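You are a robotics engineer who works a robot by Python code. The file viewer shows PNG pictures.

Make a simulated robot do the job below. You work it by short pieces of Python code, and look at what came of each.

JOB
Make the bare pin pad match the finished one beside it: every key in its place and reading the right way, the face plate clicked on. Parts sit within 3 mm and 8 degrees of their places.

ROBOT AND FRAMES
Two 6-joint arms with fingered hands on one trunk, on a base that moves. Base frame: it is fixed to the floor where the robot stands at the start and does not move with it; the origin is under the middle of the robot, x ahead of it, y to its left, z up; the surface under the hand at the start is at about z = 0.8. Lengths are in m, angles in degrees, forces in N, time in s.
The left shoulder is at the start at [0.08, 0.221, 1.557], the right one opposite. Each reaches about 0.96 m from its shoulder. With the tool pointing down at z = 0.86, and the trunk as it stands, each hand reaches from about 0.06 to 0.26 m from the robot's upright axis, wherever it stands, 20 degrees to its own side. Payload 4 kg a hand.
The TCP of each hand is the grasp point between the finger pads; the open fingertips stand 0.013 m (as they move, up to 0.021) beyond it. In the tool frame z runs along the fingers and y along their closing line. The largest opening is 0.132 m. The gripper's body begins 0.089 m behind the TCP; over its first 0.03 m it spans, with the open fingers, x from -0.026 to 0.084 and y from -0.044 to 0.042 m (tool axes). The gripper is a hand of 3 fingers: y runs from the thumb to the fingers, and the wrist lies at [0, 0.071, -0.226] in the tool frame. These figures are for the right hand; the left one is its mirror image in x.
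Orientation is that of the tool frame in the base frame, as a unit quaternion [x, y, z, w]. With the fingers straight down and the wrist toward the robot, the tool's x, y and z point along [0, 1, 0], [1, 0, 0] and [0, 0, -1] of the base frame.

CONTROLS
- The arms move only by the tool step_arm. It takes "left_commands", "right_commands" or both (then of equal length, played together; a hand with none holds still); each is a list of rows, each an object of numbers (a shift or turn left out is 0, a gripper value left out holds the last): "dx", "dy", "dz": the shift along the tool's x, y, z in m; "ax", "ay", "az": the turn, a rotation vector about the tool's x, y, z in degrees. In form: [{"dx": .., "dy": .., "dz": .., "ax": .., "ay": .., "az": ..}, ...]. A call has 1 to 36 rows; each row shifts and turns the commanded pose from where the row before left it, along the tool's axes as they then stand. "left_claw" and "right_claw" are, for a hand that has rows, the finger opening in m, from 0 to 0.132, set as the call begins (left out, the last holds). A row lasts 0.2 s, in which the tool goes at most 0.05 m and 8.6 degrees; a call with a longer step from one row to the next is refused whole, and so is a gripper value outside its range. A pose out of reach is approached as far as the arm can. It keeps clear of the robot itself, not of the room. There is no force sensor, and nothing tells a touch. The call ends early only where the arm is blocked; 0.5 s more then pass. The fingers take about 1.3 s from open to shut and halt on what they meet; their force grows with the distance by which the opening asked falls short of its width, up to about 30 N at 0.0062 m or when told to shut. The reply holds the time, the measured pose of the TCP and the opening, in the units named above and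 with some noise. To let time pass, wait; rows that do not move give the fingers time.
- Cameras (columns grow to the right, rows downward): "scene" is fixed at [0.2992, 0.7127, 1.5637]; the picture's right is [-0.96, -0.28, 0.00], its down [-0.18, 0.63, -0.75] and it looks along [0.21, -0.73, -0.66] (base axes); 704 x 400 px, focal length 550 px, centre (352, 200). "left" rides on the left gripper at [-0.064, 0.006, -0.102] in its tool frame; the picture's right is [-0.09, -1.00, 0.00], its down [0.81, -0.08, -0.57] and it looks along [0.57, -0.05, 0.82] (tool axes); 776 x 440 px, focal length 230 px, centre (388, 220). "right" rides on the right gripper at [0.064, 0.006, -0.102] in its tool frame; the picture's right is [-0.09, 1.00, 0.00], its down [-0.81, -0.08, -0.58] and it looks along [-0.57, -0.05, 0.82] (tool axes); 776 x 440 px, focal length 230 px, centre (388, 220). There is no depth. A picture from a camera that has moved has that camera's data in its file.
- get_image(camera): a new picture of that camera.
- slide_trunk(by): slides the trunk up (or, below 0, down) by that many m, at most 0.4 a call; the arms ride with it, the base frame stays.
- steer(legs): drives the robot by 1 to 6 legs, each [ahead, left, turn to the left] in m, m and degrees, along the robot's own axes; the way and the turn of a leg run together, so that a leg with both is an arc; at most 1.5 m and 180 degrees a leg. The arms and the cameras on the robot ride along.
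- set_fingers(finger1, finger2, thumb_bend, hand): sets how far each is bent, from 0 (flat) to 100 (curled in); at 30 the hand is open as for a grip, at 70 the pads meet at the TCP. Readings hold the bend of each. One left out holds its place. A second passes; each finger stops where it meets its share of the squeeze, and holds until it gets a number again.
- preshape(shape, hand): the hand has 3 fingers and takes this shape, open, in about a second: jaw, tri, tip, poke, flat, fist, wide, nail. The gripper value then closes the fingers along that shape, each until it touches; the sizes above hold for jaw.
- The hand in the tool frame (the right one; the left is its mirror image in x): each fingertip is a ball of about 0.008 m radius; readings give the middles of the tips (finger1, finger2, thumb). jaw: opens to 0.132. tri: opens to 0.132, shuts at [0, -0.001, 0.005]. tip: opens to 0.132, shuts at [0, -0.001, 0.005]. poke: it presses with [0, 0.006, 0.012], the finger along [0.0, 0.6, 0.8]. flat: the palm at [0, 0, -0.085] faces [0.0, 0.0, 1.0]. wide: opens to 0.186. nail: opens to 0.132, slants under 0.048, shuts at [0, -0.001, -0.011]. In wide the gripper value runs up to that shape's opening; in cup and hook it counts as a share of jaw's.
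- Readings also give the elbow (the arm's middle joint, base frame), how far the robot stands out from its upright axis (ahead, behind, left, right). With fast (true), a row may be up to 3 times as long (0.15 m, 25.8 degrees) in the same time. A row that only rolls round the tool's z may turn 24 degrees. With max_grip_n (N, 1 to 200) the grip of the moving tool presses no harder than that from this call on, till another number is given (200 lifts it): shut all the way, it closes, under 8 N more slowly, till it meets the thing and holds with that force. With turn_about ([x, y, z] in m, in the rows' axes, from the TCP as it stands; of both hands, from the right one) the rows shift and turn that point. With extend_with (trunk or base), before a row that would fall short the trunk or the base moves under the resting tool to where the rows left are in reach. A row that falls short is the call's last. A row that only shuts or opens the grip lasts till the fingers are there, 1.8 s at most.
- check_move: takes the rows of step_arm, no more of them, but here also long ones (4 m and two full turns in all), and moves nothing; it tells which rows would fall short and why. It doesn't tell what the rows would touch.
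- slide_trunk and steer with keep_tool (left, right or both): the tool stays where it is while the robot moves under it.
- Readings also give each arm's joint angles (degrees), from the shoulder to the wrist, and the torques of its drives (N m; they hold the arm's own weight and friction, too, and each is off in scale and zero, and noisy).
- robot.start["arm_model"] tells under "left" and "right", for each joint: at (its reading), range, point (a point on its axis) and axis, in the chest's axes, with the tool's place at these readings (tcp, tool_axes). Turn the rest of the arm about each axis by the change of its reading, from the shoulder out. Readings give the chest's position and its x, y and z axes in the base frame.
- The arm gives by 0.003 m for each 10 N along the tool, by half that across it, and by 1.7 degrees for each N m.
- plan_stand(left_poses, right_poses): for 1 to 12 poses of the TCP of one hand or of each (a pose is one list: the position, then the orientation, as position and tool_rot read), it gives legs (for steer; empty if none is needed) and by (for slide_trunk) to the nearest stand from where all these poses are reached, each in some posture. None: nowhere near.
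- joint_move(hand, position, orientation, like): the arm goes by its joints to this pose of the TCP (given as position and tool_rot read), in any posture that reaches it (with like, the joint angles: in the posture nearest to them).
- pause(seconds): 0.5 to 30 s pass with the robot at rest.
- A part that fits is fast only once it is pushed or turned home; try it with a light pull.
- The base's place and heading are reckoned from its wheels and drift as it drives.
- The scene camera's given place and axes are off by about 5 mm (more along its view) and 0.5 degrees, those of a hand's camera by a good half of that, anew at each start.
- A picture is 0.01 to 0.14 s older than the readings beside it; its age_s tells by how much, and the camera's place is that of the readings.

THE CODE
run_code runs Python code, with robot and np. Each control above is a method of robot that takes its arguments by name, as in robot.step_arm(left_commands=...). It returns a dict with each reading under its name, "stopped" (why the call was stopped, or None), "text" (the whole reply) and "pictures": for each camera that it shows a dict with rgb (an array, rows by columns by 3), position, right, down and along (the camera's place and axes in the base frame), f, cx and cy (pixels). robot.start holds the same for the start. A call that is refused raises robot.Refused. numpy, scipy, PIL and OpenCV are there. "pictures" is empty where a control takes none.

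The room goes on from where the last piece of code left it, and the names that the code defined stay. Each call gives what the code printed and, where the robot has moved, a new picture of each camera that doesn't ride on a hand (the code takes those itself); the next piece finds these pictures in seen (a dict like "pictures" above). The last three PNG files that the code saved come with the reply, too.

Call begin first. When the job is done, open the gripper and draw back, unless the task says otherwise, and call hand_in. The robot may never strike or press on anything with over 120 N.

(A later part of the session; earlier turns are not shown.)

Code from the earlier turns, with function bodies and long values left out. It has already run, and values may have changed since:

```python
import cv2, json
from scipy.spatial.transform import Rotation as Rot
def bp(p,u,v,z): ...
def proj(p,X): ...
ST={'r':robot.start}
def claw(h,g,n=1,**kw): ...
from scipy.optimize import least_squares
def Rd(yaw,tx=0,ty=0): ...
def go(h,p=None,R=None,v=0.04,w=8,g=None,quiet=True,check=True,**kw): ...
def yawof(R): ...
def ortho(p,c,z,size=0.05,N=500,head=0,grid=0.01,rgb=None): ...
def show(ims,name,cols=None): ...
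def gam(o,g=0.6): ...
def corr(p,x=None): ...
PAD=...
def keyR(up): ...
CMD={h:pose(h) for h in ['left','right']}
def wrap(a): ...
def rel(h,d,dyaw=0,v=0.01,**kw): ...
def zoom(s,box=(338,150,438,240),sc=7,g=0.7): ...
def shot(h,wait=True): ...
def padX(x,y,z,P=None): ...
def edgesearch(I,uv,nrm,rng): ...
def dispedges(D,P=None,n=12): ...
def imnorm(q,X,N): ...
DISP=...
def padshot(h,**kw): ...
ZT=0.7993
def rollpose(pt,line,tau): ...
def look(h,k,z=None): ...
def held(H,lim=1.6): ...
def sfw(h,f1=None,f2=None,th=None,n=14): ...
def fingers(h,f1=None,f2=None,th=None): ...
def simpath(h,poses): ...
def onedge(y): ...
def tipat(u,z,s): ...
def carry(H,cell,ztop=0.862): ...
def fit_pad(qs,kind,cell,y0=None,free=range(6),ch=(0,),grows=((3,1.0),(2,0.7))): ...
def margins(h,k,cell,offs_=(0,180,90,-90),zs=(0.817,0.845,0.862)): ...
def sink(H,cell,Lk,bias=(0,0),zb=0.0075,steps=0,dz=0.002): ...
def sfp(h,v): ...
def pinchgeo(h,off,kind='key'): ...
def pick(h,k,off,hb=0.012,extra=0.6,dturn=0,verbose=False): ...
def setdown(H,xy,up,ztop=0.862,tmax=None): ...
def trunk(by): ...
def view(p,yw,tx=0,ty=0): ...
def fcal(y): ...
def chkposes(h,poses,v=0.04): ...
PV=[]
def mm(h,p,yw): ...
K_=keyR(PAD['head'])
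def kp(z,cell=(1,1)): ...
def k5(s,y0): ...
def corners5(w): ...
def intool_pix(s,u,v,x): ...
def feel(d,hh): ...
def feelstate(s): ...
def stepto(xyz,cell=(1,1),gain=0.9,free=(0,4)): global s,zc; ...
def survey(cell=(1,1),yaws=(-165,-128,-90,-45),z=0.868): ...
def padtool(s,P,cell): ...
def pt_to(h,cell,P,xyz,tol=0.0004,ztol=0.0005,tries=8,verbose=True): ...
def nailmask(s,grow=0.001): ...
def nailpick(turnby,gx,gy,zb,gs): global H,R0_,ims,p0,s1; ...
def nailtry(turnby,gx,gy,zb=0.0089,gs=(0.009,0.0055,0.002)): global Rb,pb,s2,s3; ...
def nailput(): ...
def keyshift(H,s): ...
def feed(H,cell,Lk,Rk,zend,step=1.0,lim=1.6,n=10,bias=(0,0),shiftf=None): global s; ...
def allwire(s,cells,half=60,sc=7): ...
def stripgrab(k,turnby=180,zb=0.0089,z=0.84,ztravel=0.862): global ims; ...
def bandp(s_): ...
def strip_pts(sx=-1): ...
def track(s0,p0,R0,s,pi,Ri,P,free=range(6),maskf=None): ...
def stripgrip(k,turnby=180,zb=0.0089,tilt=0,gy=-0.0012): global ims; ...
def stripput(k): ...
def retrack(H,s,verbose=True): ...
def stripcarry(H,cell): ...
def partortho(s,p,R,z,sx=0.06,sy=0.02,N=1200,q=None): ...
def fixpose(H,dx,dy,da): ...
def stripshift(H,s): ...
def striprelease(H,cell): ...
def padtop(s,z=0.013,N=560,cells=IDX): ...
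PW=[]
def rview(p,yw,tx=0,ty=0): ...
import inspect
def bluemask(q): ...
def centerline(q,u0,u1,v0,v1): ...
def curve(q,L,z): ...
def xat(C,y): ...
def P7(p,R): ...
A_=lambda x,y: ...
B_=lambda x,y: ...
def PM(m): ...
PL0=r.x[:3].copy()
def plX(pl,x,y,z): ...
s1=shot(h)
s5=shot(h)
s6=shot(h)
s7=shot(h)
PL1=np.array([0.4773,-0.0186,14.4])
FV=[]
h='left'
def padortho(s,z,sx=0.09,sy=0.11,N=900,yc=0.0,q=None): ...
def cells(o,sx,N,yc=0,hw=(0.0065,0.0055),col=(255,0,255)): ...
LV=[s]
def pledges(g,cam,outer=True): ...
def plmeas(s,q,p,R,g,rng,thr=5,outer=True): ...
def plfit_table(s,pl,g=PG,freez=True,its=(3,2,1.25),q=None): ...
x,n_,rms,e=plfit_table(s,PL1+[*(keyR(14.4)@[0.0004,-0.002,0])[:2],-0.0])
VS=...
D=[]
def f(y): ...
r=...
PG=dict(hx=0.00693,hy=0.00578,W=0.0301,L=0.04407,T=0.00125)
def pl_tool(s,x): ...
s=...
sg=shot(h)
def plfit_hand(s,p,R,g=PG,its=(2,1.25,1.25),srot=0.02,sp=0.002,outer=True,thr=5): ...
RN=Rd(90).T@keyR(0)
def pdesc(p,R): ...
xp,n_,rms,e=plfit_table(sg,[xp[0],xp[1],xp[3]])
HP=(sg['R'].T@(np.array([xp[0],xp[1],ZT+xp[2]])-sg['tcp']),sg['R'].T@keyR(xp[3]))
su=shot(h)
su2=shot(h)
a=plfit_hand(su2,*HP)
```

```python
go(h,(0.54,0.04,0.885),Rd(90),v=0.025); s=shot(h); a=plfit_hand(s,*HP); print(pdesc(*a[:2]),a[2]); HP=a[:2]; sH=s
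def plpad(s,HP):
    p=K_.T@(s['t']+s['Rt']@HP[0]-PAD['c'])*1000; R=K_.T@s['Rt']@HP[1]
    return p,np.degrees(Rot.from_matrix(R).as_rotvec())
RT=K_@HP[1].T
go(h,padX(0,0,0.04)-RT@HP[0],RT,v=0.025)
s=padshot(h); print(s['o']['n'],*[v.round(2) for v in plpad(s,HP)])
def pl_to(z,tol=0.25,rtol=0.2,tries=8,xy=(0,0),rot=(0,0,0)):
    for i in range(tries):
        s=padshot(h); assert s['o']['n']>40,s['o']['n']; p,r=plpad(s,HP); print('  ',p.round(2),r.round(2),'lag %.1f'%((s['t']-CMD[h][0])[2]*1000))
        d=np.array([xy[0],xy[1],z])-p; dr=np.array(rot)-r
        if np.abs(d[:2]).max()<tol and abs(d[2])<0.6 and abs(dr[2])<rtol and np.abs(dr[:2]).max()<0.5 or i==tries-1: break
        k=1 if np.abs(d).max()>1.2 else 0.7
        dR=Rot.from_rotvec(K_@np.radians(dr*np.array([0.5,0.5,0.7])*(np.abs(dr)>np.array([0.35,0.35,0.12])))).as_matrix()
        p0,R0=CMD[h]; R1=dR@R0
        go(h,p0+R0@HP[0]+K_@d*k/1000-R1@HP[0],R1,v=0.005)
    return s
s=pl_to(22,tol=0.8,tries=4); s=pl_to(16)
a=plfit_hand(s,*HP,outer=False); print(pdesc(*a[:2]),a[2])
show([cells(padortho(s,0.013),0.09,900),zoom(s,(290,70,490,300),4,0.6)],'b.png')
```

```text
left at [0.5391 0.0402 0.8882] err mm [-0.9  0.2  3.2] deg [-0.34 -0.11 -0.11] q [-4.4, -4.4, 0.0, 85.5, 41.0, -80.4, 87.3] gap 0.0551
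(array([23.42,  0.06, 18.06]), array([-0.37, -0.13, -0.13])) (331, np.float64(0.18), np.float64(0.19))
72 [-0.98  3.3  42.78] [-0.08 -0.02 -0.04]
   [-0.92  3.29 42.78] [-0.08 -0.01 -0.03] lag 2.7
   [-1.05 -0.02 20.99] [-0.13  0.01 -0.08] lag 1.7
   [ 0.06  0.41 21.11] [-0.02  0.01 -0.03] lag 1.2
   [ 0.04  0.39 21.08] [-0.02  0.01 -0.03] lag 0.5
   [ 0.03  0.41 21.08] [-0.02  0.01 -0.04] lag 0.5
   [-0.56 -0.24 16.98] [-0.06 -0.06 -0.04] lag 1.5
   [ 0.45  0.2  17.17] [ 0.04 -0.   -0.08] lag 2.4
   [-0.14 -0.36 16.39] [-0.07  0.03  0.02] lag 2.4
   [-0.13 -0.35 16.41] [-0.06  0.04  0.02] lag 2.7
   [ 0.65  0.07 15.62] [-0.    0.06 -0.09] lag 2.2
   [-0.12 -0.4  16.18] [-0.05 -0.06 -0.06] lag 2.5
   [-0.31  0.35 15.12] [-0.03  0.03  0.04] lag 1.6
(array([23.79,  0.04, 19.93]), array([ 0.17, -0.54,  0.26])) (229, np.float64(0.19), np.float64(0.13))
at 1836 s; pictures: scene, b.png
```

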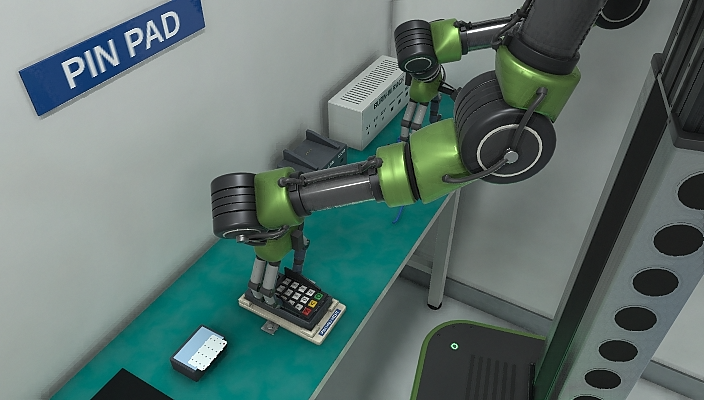

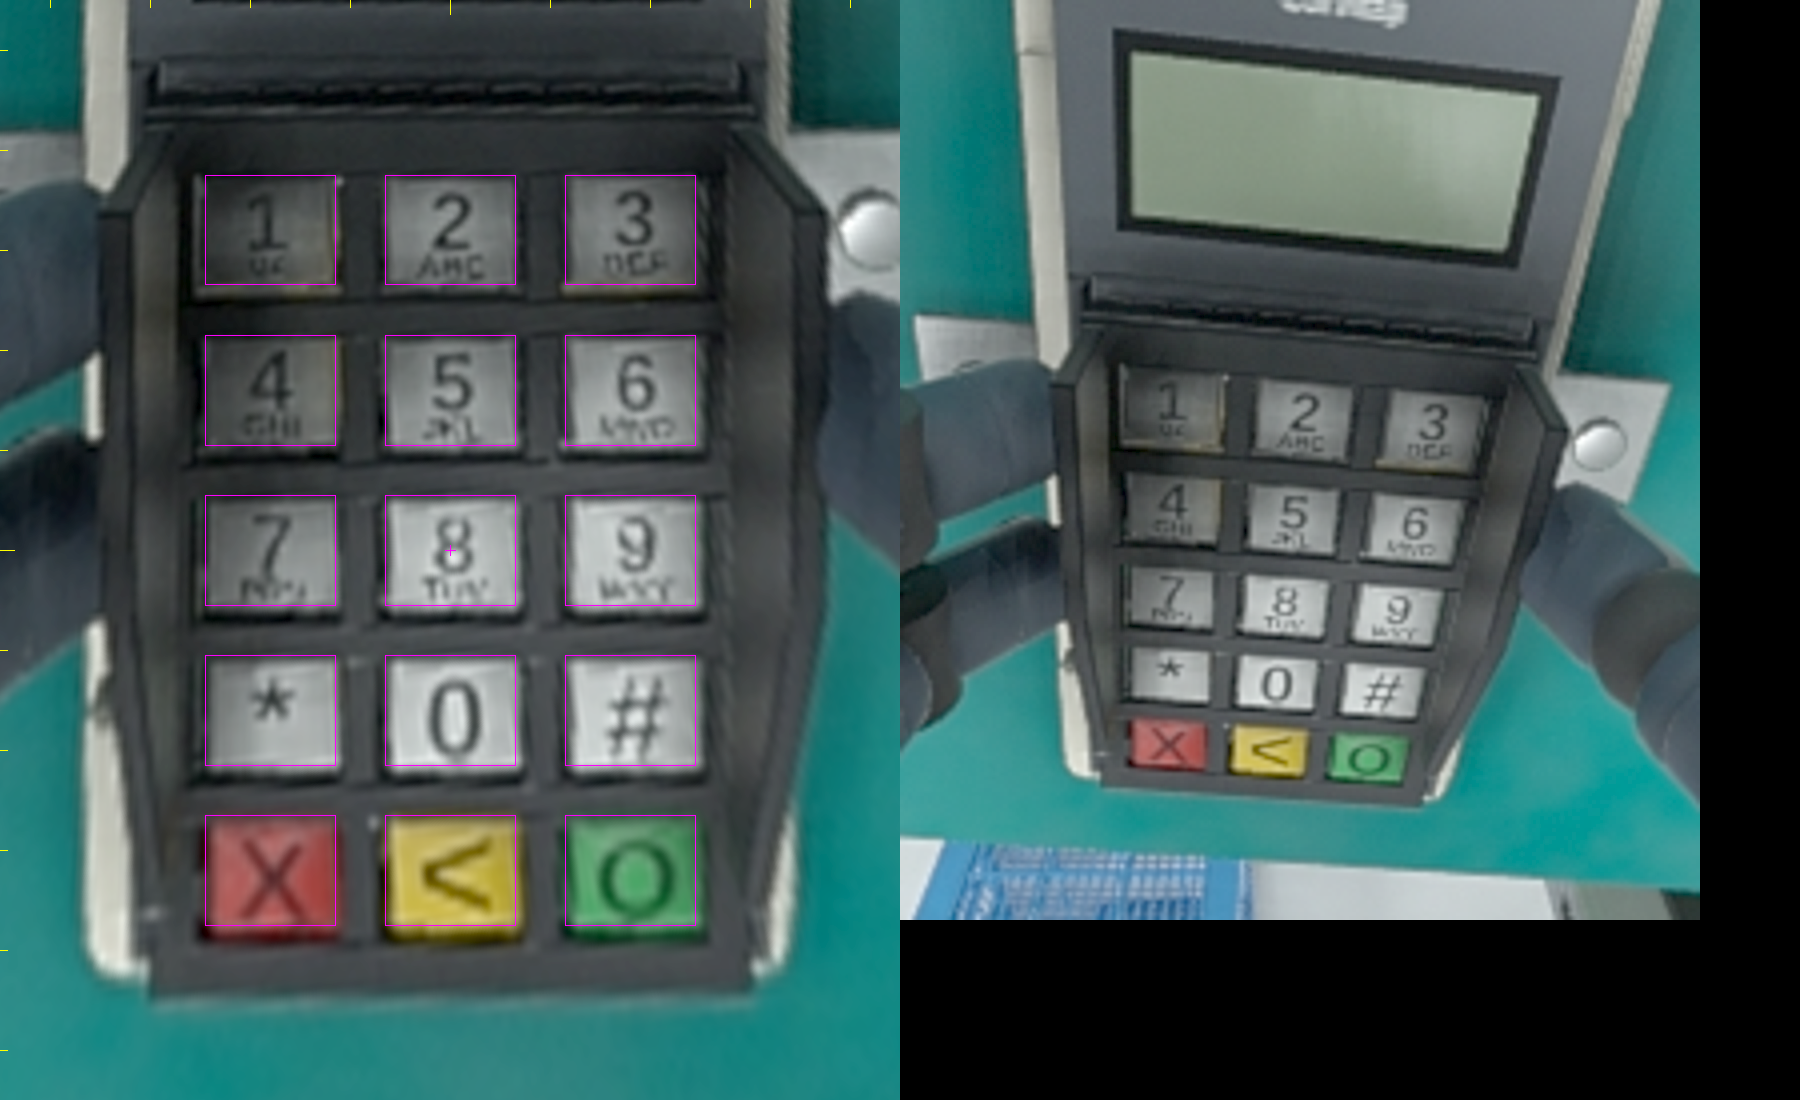

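```python
def plwire(s,HP,box=(300,140,480,290),sc=6,g=0.55,q=None):
    o=zoom(s,box,sc,g).copy(); q=q or corr(s); W,L,T=0.02975,0.04375,0.0014; w=0.0027; Hh=0.0211
    segs=[[(-W,L,0),(W,L,0)],[(-W,-L,T),(W,-L,T)]]
    for sx in (-1,1):
        for xx in (sx*W,sx*(W-w)): segs.append([(xx,0.0426,T),(xx,0.0426,Hh),(xx,0.010,Hh),(xx,-0.0296,0.0058)])
    for r_ in range(5):
        for c_ in range(3):
            x0=(c_-1)*0.018;y0=(2-r_)*0.016; segs.append([(x0+a*0.0073,y0+b*0.0062,T) for a,b in ((-1,-1),(1,-1),(1,1),(-1,1),(-1,-1))])
    for sgm in segs:
        X=s['tcp']+(HP[0]+np.array(sgm)@HP[1].T)@s['R'].T; uv=(proj(q,X)-box[:2])*sc
        cv2.polylines(o,[np.round(uv*8).astype(np.int32)],False,(255,0,255),1,cv2.LINE_AA,3)
    return o
PS=[s]
def plstep(dz,xy=(0,0)):
    s=PS[-1]; p,r=plpad(s,HP); d=(np.array([xy[0],xy[1]])-p[:2]); d=np.where(np.abs(d)>0.2,d*0.6,0)
    rel(h,K_@np.r_[d,-dz]/1000,v=0.003); s=padshot(h); PS.append(s); p,r=plpad(s,HP)
    print(p.round(2),r.round(2),'cmd z %.1f'%((CMD[h][0][2]-PAD['c'][2]-HP[0][2])*1000),'lag %.1f'%((s['t']-CMD[h][0])[2]*1000),s['tips'][:,2]*1000,s['gap']); return s
for i in range(4): s=plstep(1.0)
show([plwire(q,HP,sc=5) for q in (sH,PS[0],PS[2],PS[-1])],'b.png',2)
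```

```text
[ 0.15 -0.44 14.08] [-0.03 -0.   -0.04] cmd z 12.7 lag 1.5 [4.9 5.  3.6] 0.0548
[-0.12  0.53 13.25] [-0.02  0.09  0.07] cmd z 11.7 lag 1.7 [4.9 5.  3.6] 0.0548
[-0.21  0.54 12.64] [-0.03  0.01 -0.06] cmd z 10.7 lag 2.1 [4.9 5.  3.6] 0.0548
left at [0.573  0.1645 0.8513] err mm [3.2 0.3 2.3] deg [0.03 0.04 0.04] q [13.4, 7.1, 0.0, 66.0, 34.8, -93.2, 57.8] gap 0.0548
[-0.08  0.55 10.83] [-0.06  0.08 -0.07] cmd z 9.7 lag 1.3 [4.9 5.  3.6] 0.0548
at 1840 s; pictures: scene, b.png
```

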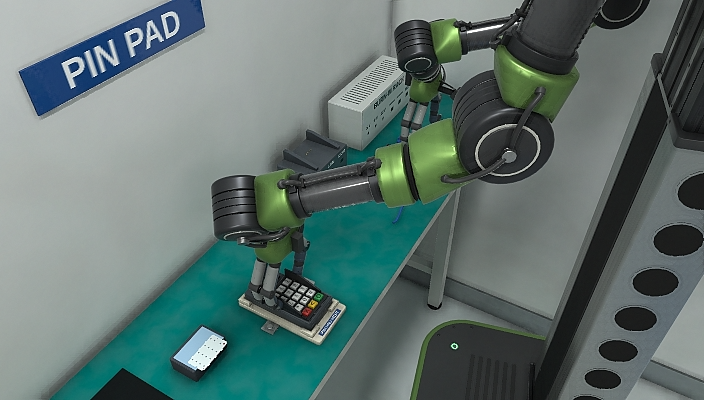

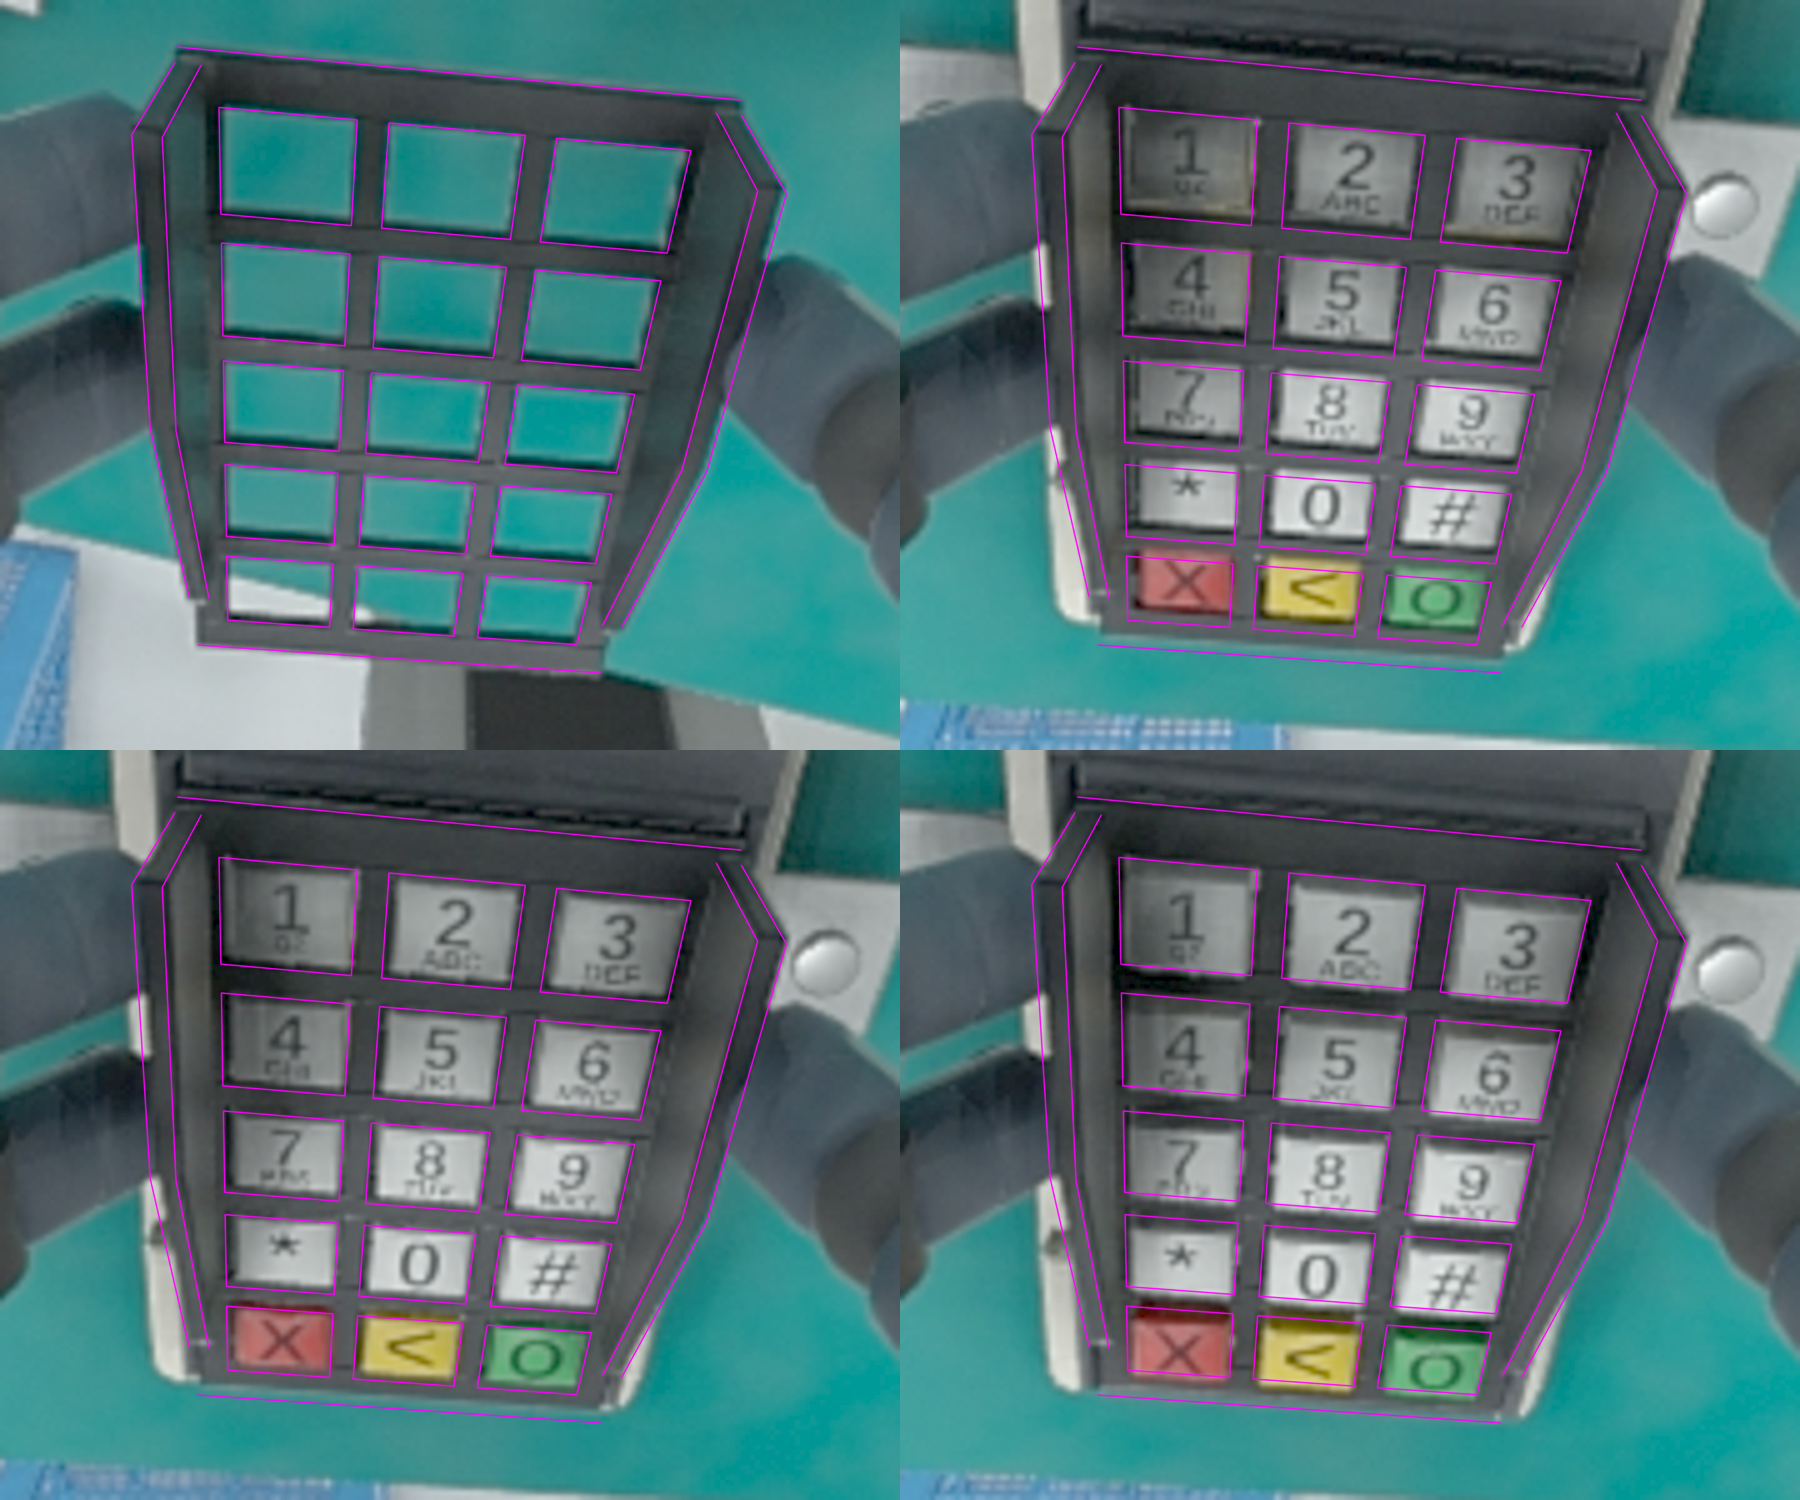

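```python
show([zoom(q,(305,135,470,290),6,0.5) for q in (PS[0],PS[2],PS[3],PS[-1])],'b.png',2)
sc=robot.get_image(camera='scene')['pictures']['scene']
show([zoom(sc,(235,260,345,340),9,0.6),padortho(PS[-1],0.0085,N=720)],'a.png')
```

```text
at 1840 s; pictures: b.png, a.png
```

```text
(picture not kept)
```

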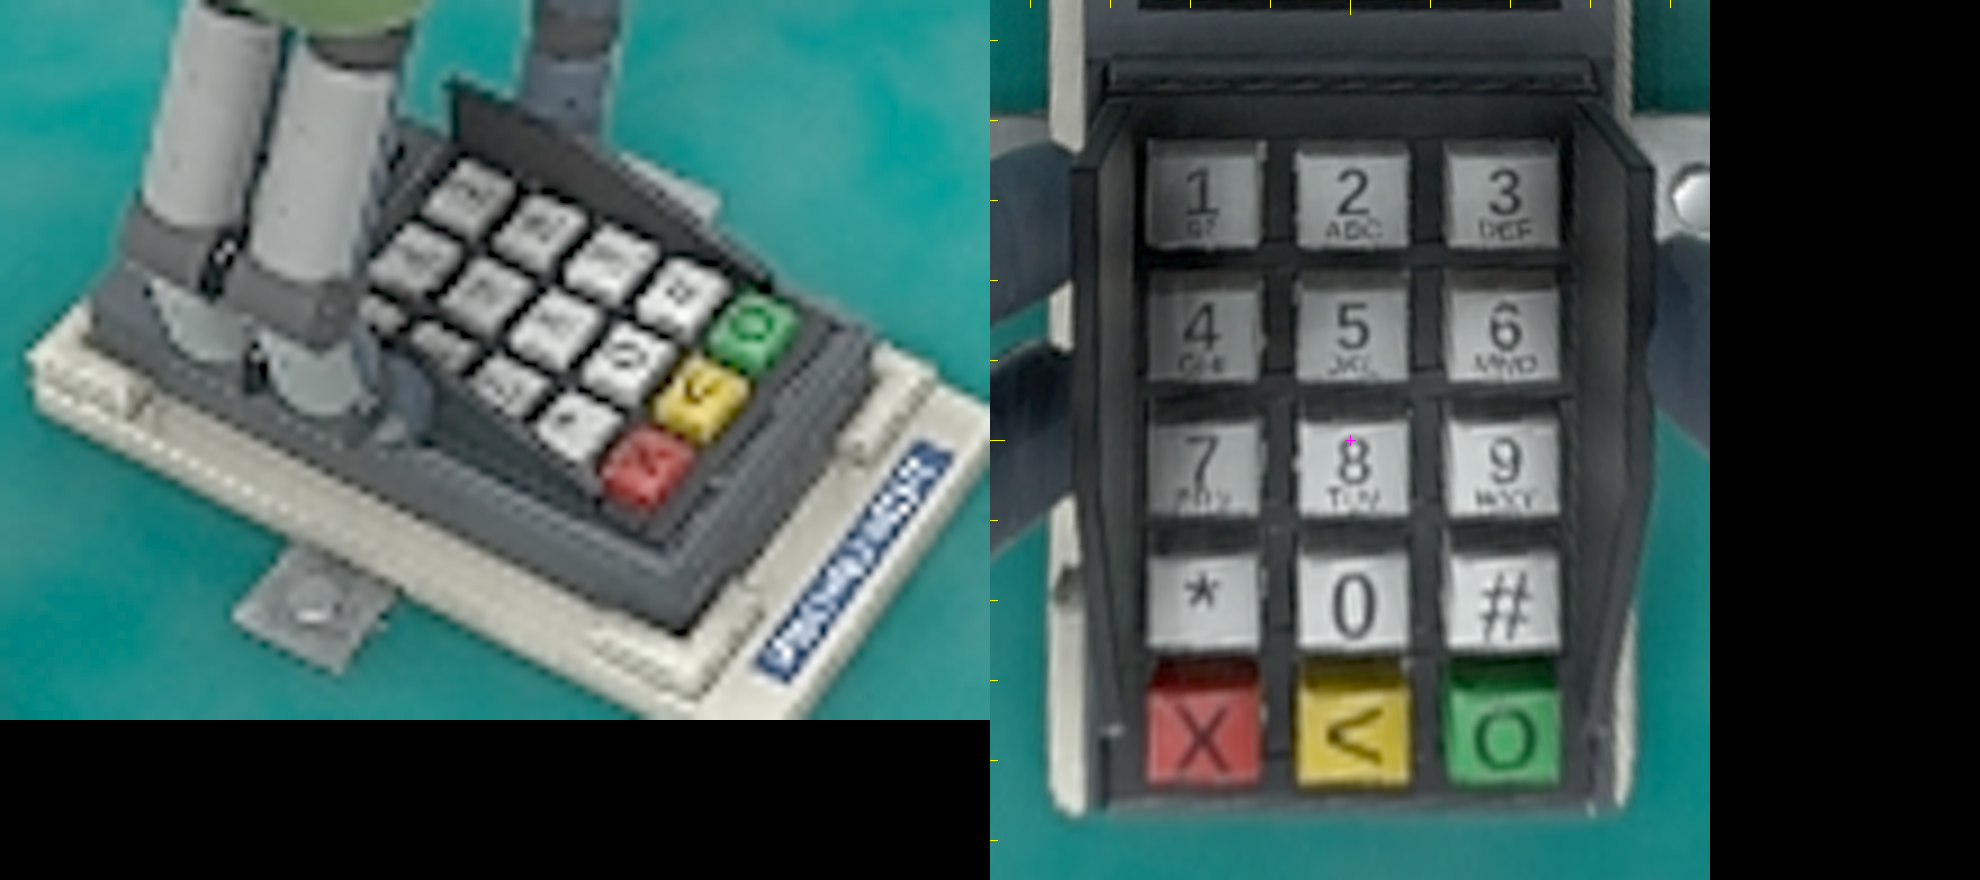

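```python
for i in range(4): s=plstep(1.0,xy=(0,0.2))
show([plwire(q,HP,sc=5) for q in PS[-4:]],'b.png',2)
```

```text
left at [0.5728 0.1652 0.8494] err mm [3.2 0.9 1.4] deg [0.03 0.04 0.04] q [13.4, 7.1, 0.0, 65.7, 34.8, -93.0, 57.7] gap 0.0548
[0.05 0.44 9.73] [-0.04  0.04 -0.01] cmd z 8.7 lag 1.2 [4.9 5.  3.6] 0.0548
left at [0.5725 0.1642 0.8482] err mm [ 3.  -0.1  1.2] deg [0.03 0.04 0.15] q [13.4, 7.2, 0.0, 65.5, 34.8, -92.9, 57.6] gap 0.0548
[0.13 0.4  9.05] [-0.15  0.01  0.  ] cmd z 7.7 lag 1.5 [4.9 5.  3.6] 0.0548
[ 0.22 -0.2   8.7 ] [-0.04 -0.08 -0.08] cmd z 6.7 lag 2.2 [5.5 5.6 3.6] 0.0549
[ 0.29 -0.29  8.6 ] [-0.05 -0.09 -0.09] cmd z 5.7 lag 3.0 [5.5 5.6 3.6] 0.0549
at 1844 s; pictures: scene, b.png
```

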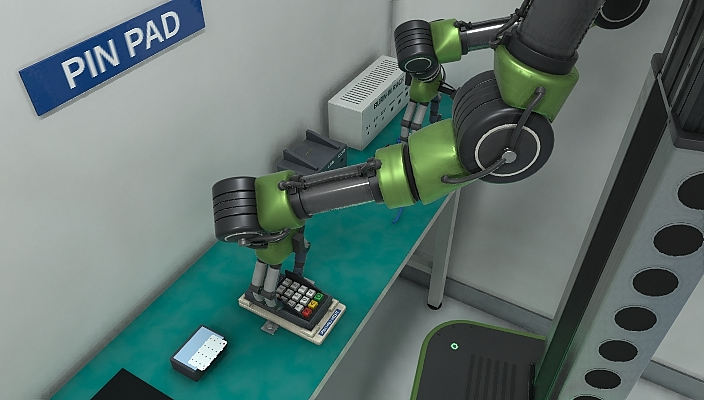

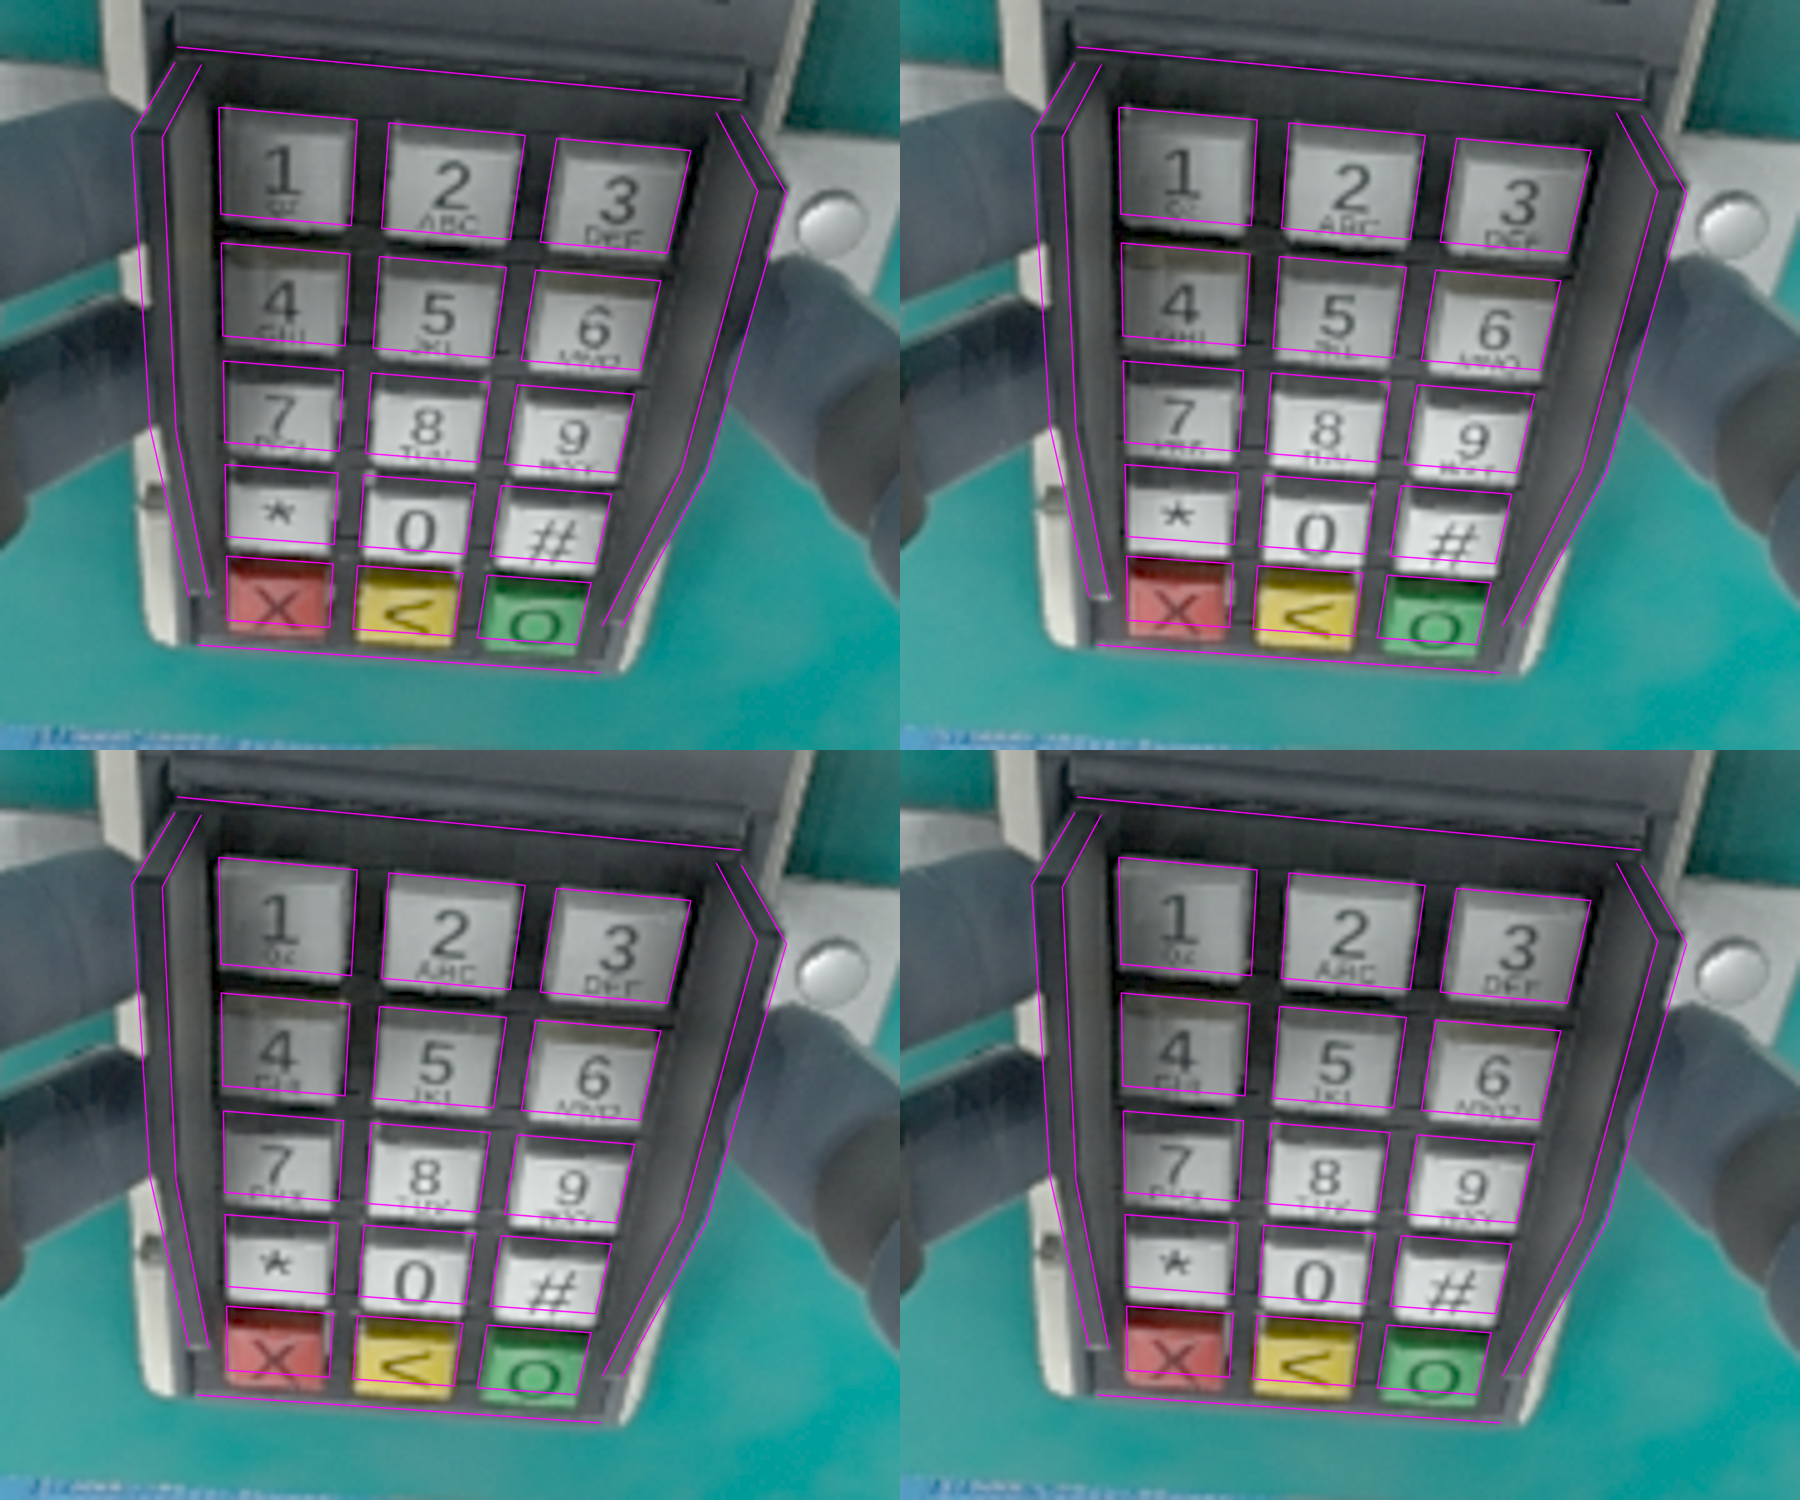

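```python
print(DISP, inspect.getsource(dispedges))
FQ=[FV[0],FV[1],FV[2],PW[0],PV[0],PV[1]]
# rough pose of the finished pad from the display corners and the X key
q0=corr(FV[0]); z0=0.8238-0.013
Dc=[bp(q0,230+x/5,115+y/5,z0+0.0085) for x,y in ((739,315),(855,347),(771,591),(670,565))]
print(np.array(Dc)); dc=np.mean(Dc,0); ex=(Dc[2]+Dc[3]-Dc[0]-Dc[1]); hd=np.degrees(np.arctan2(ex[1],ex[0]))+90; print(hd)
FP=dict(c=np.r_[(dc-keyR(hd)@[0,0.0645,0])[:2],z0],head=hd); print(FP)
show([gam(ortho(corr(q),padX(0,0.02,0,FP)[:2],z0+0.013,(0.11,0.15),550,hd),0.6) for q in FQ],'a.png',3)
```

```text
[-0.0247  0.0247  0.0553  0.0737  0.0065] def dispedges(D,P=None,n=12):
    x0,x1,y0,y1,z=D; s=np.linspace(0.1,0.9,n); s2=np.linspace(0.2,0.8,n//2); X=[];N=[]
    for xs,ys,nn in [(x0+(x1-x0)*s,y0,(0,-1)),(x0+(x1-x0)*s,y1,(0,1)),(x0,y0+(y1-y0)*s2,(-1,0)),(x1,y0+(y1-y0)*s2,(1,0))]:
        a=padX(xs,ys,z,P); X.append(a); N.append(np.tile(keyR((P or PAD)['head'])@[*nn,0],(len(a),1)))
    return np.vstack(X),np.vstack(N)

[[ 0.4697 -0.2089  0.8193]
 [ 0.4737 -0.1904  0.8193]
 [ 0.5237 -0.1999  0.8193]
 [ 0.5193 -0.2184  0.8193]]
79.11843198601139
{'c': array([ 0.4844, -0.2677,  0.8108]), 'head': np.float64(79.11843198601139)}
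at 1844 s; pictures: a.png
```

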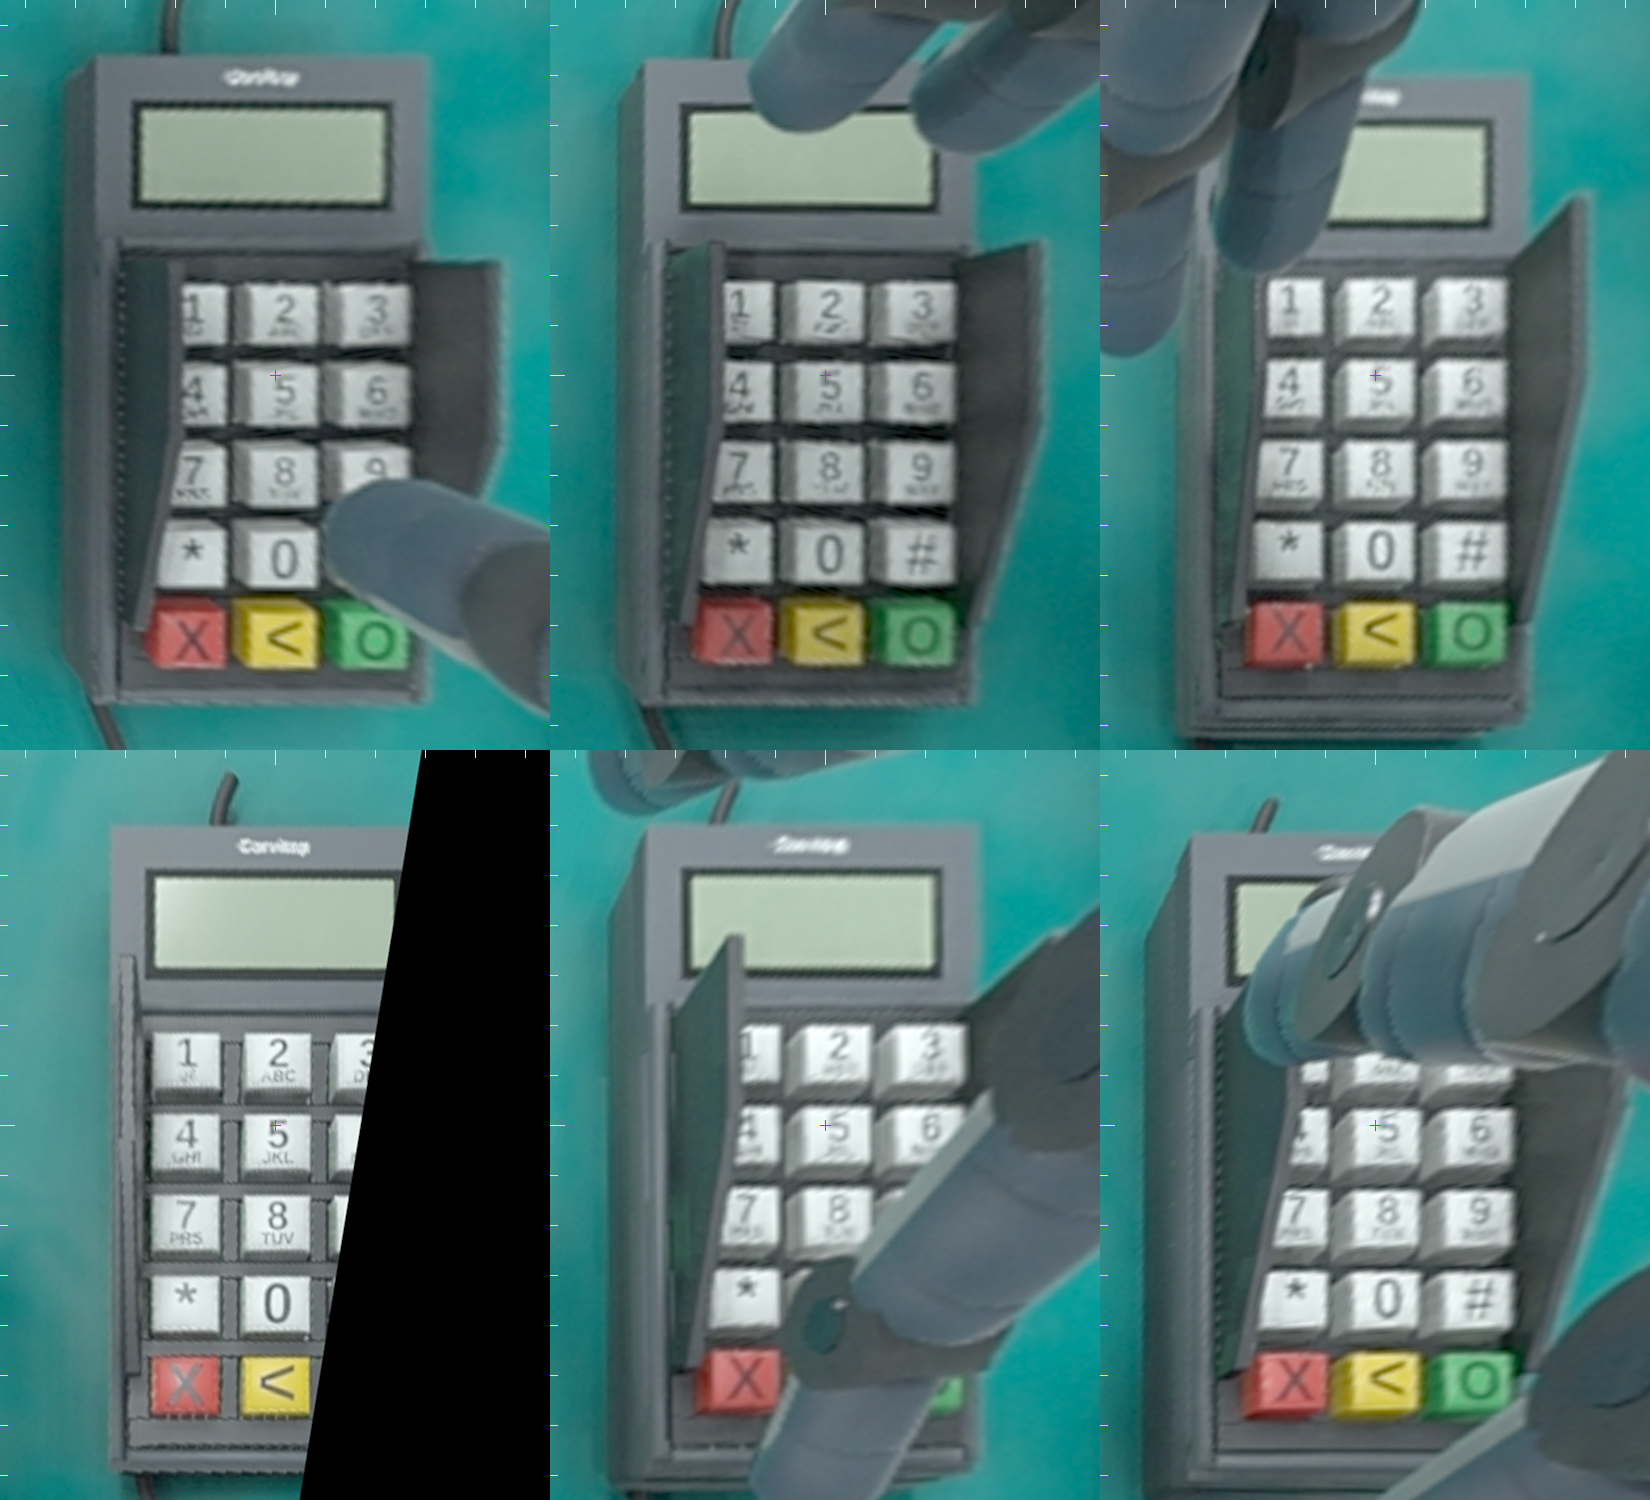

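```python
OB=[dict(k8=(285,470),k2=(286,309),k0=(285,558),kX=(188,636),dtl=(140,107),dtr=(386,107),dbr=(386,202),dbl=(140,202),wro=(501,262),wlo=(168,260),wli=(182,261)),
dict(k8=(281,468),k2=(281,308),k0=(280,556),kX=(186,635),dtl=(139,110),dbr=(382,204),dbl=(139,204),wro=(494,241),wlo=(160,241),wli=(174,241)),
dict(k8=(281,465),k2=(281,304),k0=(280,554),kX=(187,634),dtr=(385,125),dbr=(385,221),wro=(490,193)),
dict(k8=(277,466),k2=(278,303),k0=(277,555),kX=(187,634),dtl=(154,126),dbl=(154,217),wlo=(120,205),wli=(135,206)),
dict(k8=(289,459),k2=(288,298),kX=(196,629),dtl=(141,124),dtr=(384,124),dbr=(384,218),dbl=(141,218),wlo=(178,185),wli=(193,186))]
QF=[corr(q) for q in FQ[:5]]
UV=[{k:proj(q,padX((u-275)*0.0002,0.02-(v-375)*0.0002,0.013,FP)) for k,(u,v) in ob.items()} for q,ob in zip(QF,OB)]
def f(x):
    P=dict(c=x[:3],head=x[3]); zw,W,y0,zk=x[4:8]; G=x[8:12]; x0,x1,ya,yb,zd=DISP
    M=dict(k8=(0,G[0],zk),k2=(0,G[1],zk),k0=(0,G[2],zk),kX=(-0.018,G[3],zk),dtl=(x0,yb,zd),dtr=(x1,yb,zd),dbr=(x1,ya,zd),dbl=(x0,ya,zd),wro=(W,y0,zw),wlo=(-W,y0,zw),wli=(-W+0.0027,y0,zw))
    out=[]
    for i,(q,uv) in enumerate(zip(QF,UV)):
        for k,e in uv.items(): out+=list((proj(q,padX(*M[k],P)+x[12+3*i:15+3*i])-e)/0.3)
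    return np.r_[out,x[12:]/0.001,(W-0.02975)/0.0003]
r=least_squares(f,np.r_[FP['c'],FP['head'],0.027,0.02975,0.0426,0.013,0.001,0.033,-0.016,-0.032,np.zeros(15)],x_scale=[1e-3]*3+[1]+[1e-3]*23)
print(r.x[:4],(r.x[4:12]*1000).round(2),np.sqrt(np.mean(r.fun**2))*0.3,(np.sqrt(np.diag(np.linalg.inv(r.jac.T@r.jac)))[4:8]*1000).round(2))
FP2=dict(c=r.x[:3].copy(),head=r.x[3])
```

```text
[ 0.4832 -0.2688  0.8151 79.0408] [ 27.29  29.51  43.    13.36   2.17  33.53 -15.05 -30.45] 0.2904048018779959 [0.17 0.08 0.12 0.19]
at 1844 s; pictures: none, as the robot has not moved
```

```python
def press(n,dz=1.0):
    for i in range(n):
        rel(h,[0,0,-dz/1000],v=0.003); s=padshot(h); PS.append(s); p,r=plpad(s,HP)
        print(p.round(2),r.round(2),'lag %.1f'%((s['t']-CMD[h][0])[2]*1000),(s['tips'][:,2]*1000).round(1),s['gap'],ST['r'][h+'_joint torques'])
    return s
import io,contextlib
s=press(4)
show([plwire(q,HP,sc=5) for q in PS[-4:]],'b.png',2)
```

```text
left at [0.5712 0.1641 0.8471] err mm [ 1.6 -0.3  3.1] deg [-0.08  0.05  0.15] q [13.5, 7.2, 0.0, 65.3, 34.8, -92.8, 57.5] gap 0.0549
[ 0.26 -0.18  8.17] [-0.04 -0.15 -0.09] lag 3.6 [5.5 5.6 4.5] 0.0549 [0.33, 9.99, 0.41, 5.02, 0.38, -0.01, -0.26]
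left at [0.5723 0.1641 0.8479] err mm [ 2.7 -0.3  4.9] deg [-0.08  0.05  0.15] q [13.5, 7.3, 0.0, 65.0, 34.8, -92.7, 57.4] gap 0.0549
[-0.01  0.27  7.94] [-0.02  0.02 -0.06] lag 4.4 [5.5 5.6 4.5] 0.0549 [0.36, 9.43, 0.72, 4.56, 0.34, 0.31, -0.32]
left at [0.5724 0.1641 0.8478] err mm [ 2.8 -0.3  5.8] deg [-0.08  0.05  0.15] q [13.5, 7.4, 0.0, 64.9, 34.8, -92.7, 57.3] gap 0.0549
[-0.19  0.22  7.82] [-0.01 -0.03 -0.08] lag 5.3 [5.5 5.6 4.5] 0.0549 [0.75, 9.54, 0.73, 4.48, -0.17, 0.49, -0.33]
left at [0.5725 0.1644 0.8474] err mm [2.9 0.  6.4] deg [-0.19  0.07  0.04] q [13.6, 7.5, 0.0, 64.6, 34.8, -92.6, 57.1] gap 0.0552
[-0.44  0.3   7.52] [ 0.06 -0.04 -0.09] lag 6.0 [4.9 5.5 4.1] 0.0553 [0.63, 8.38, 0.46, 4.14, -0.51, 0.88, -0.32]
at 1848 s; pictures: scene, b.png
```

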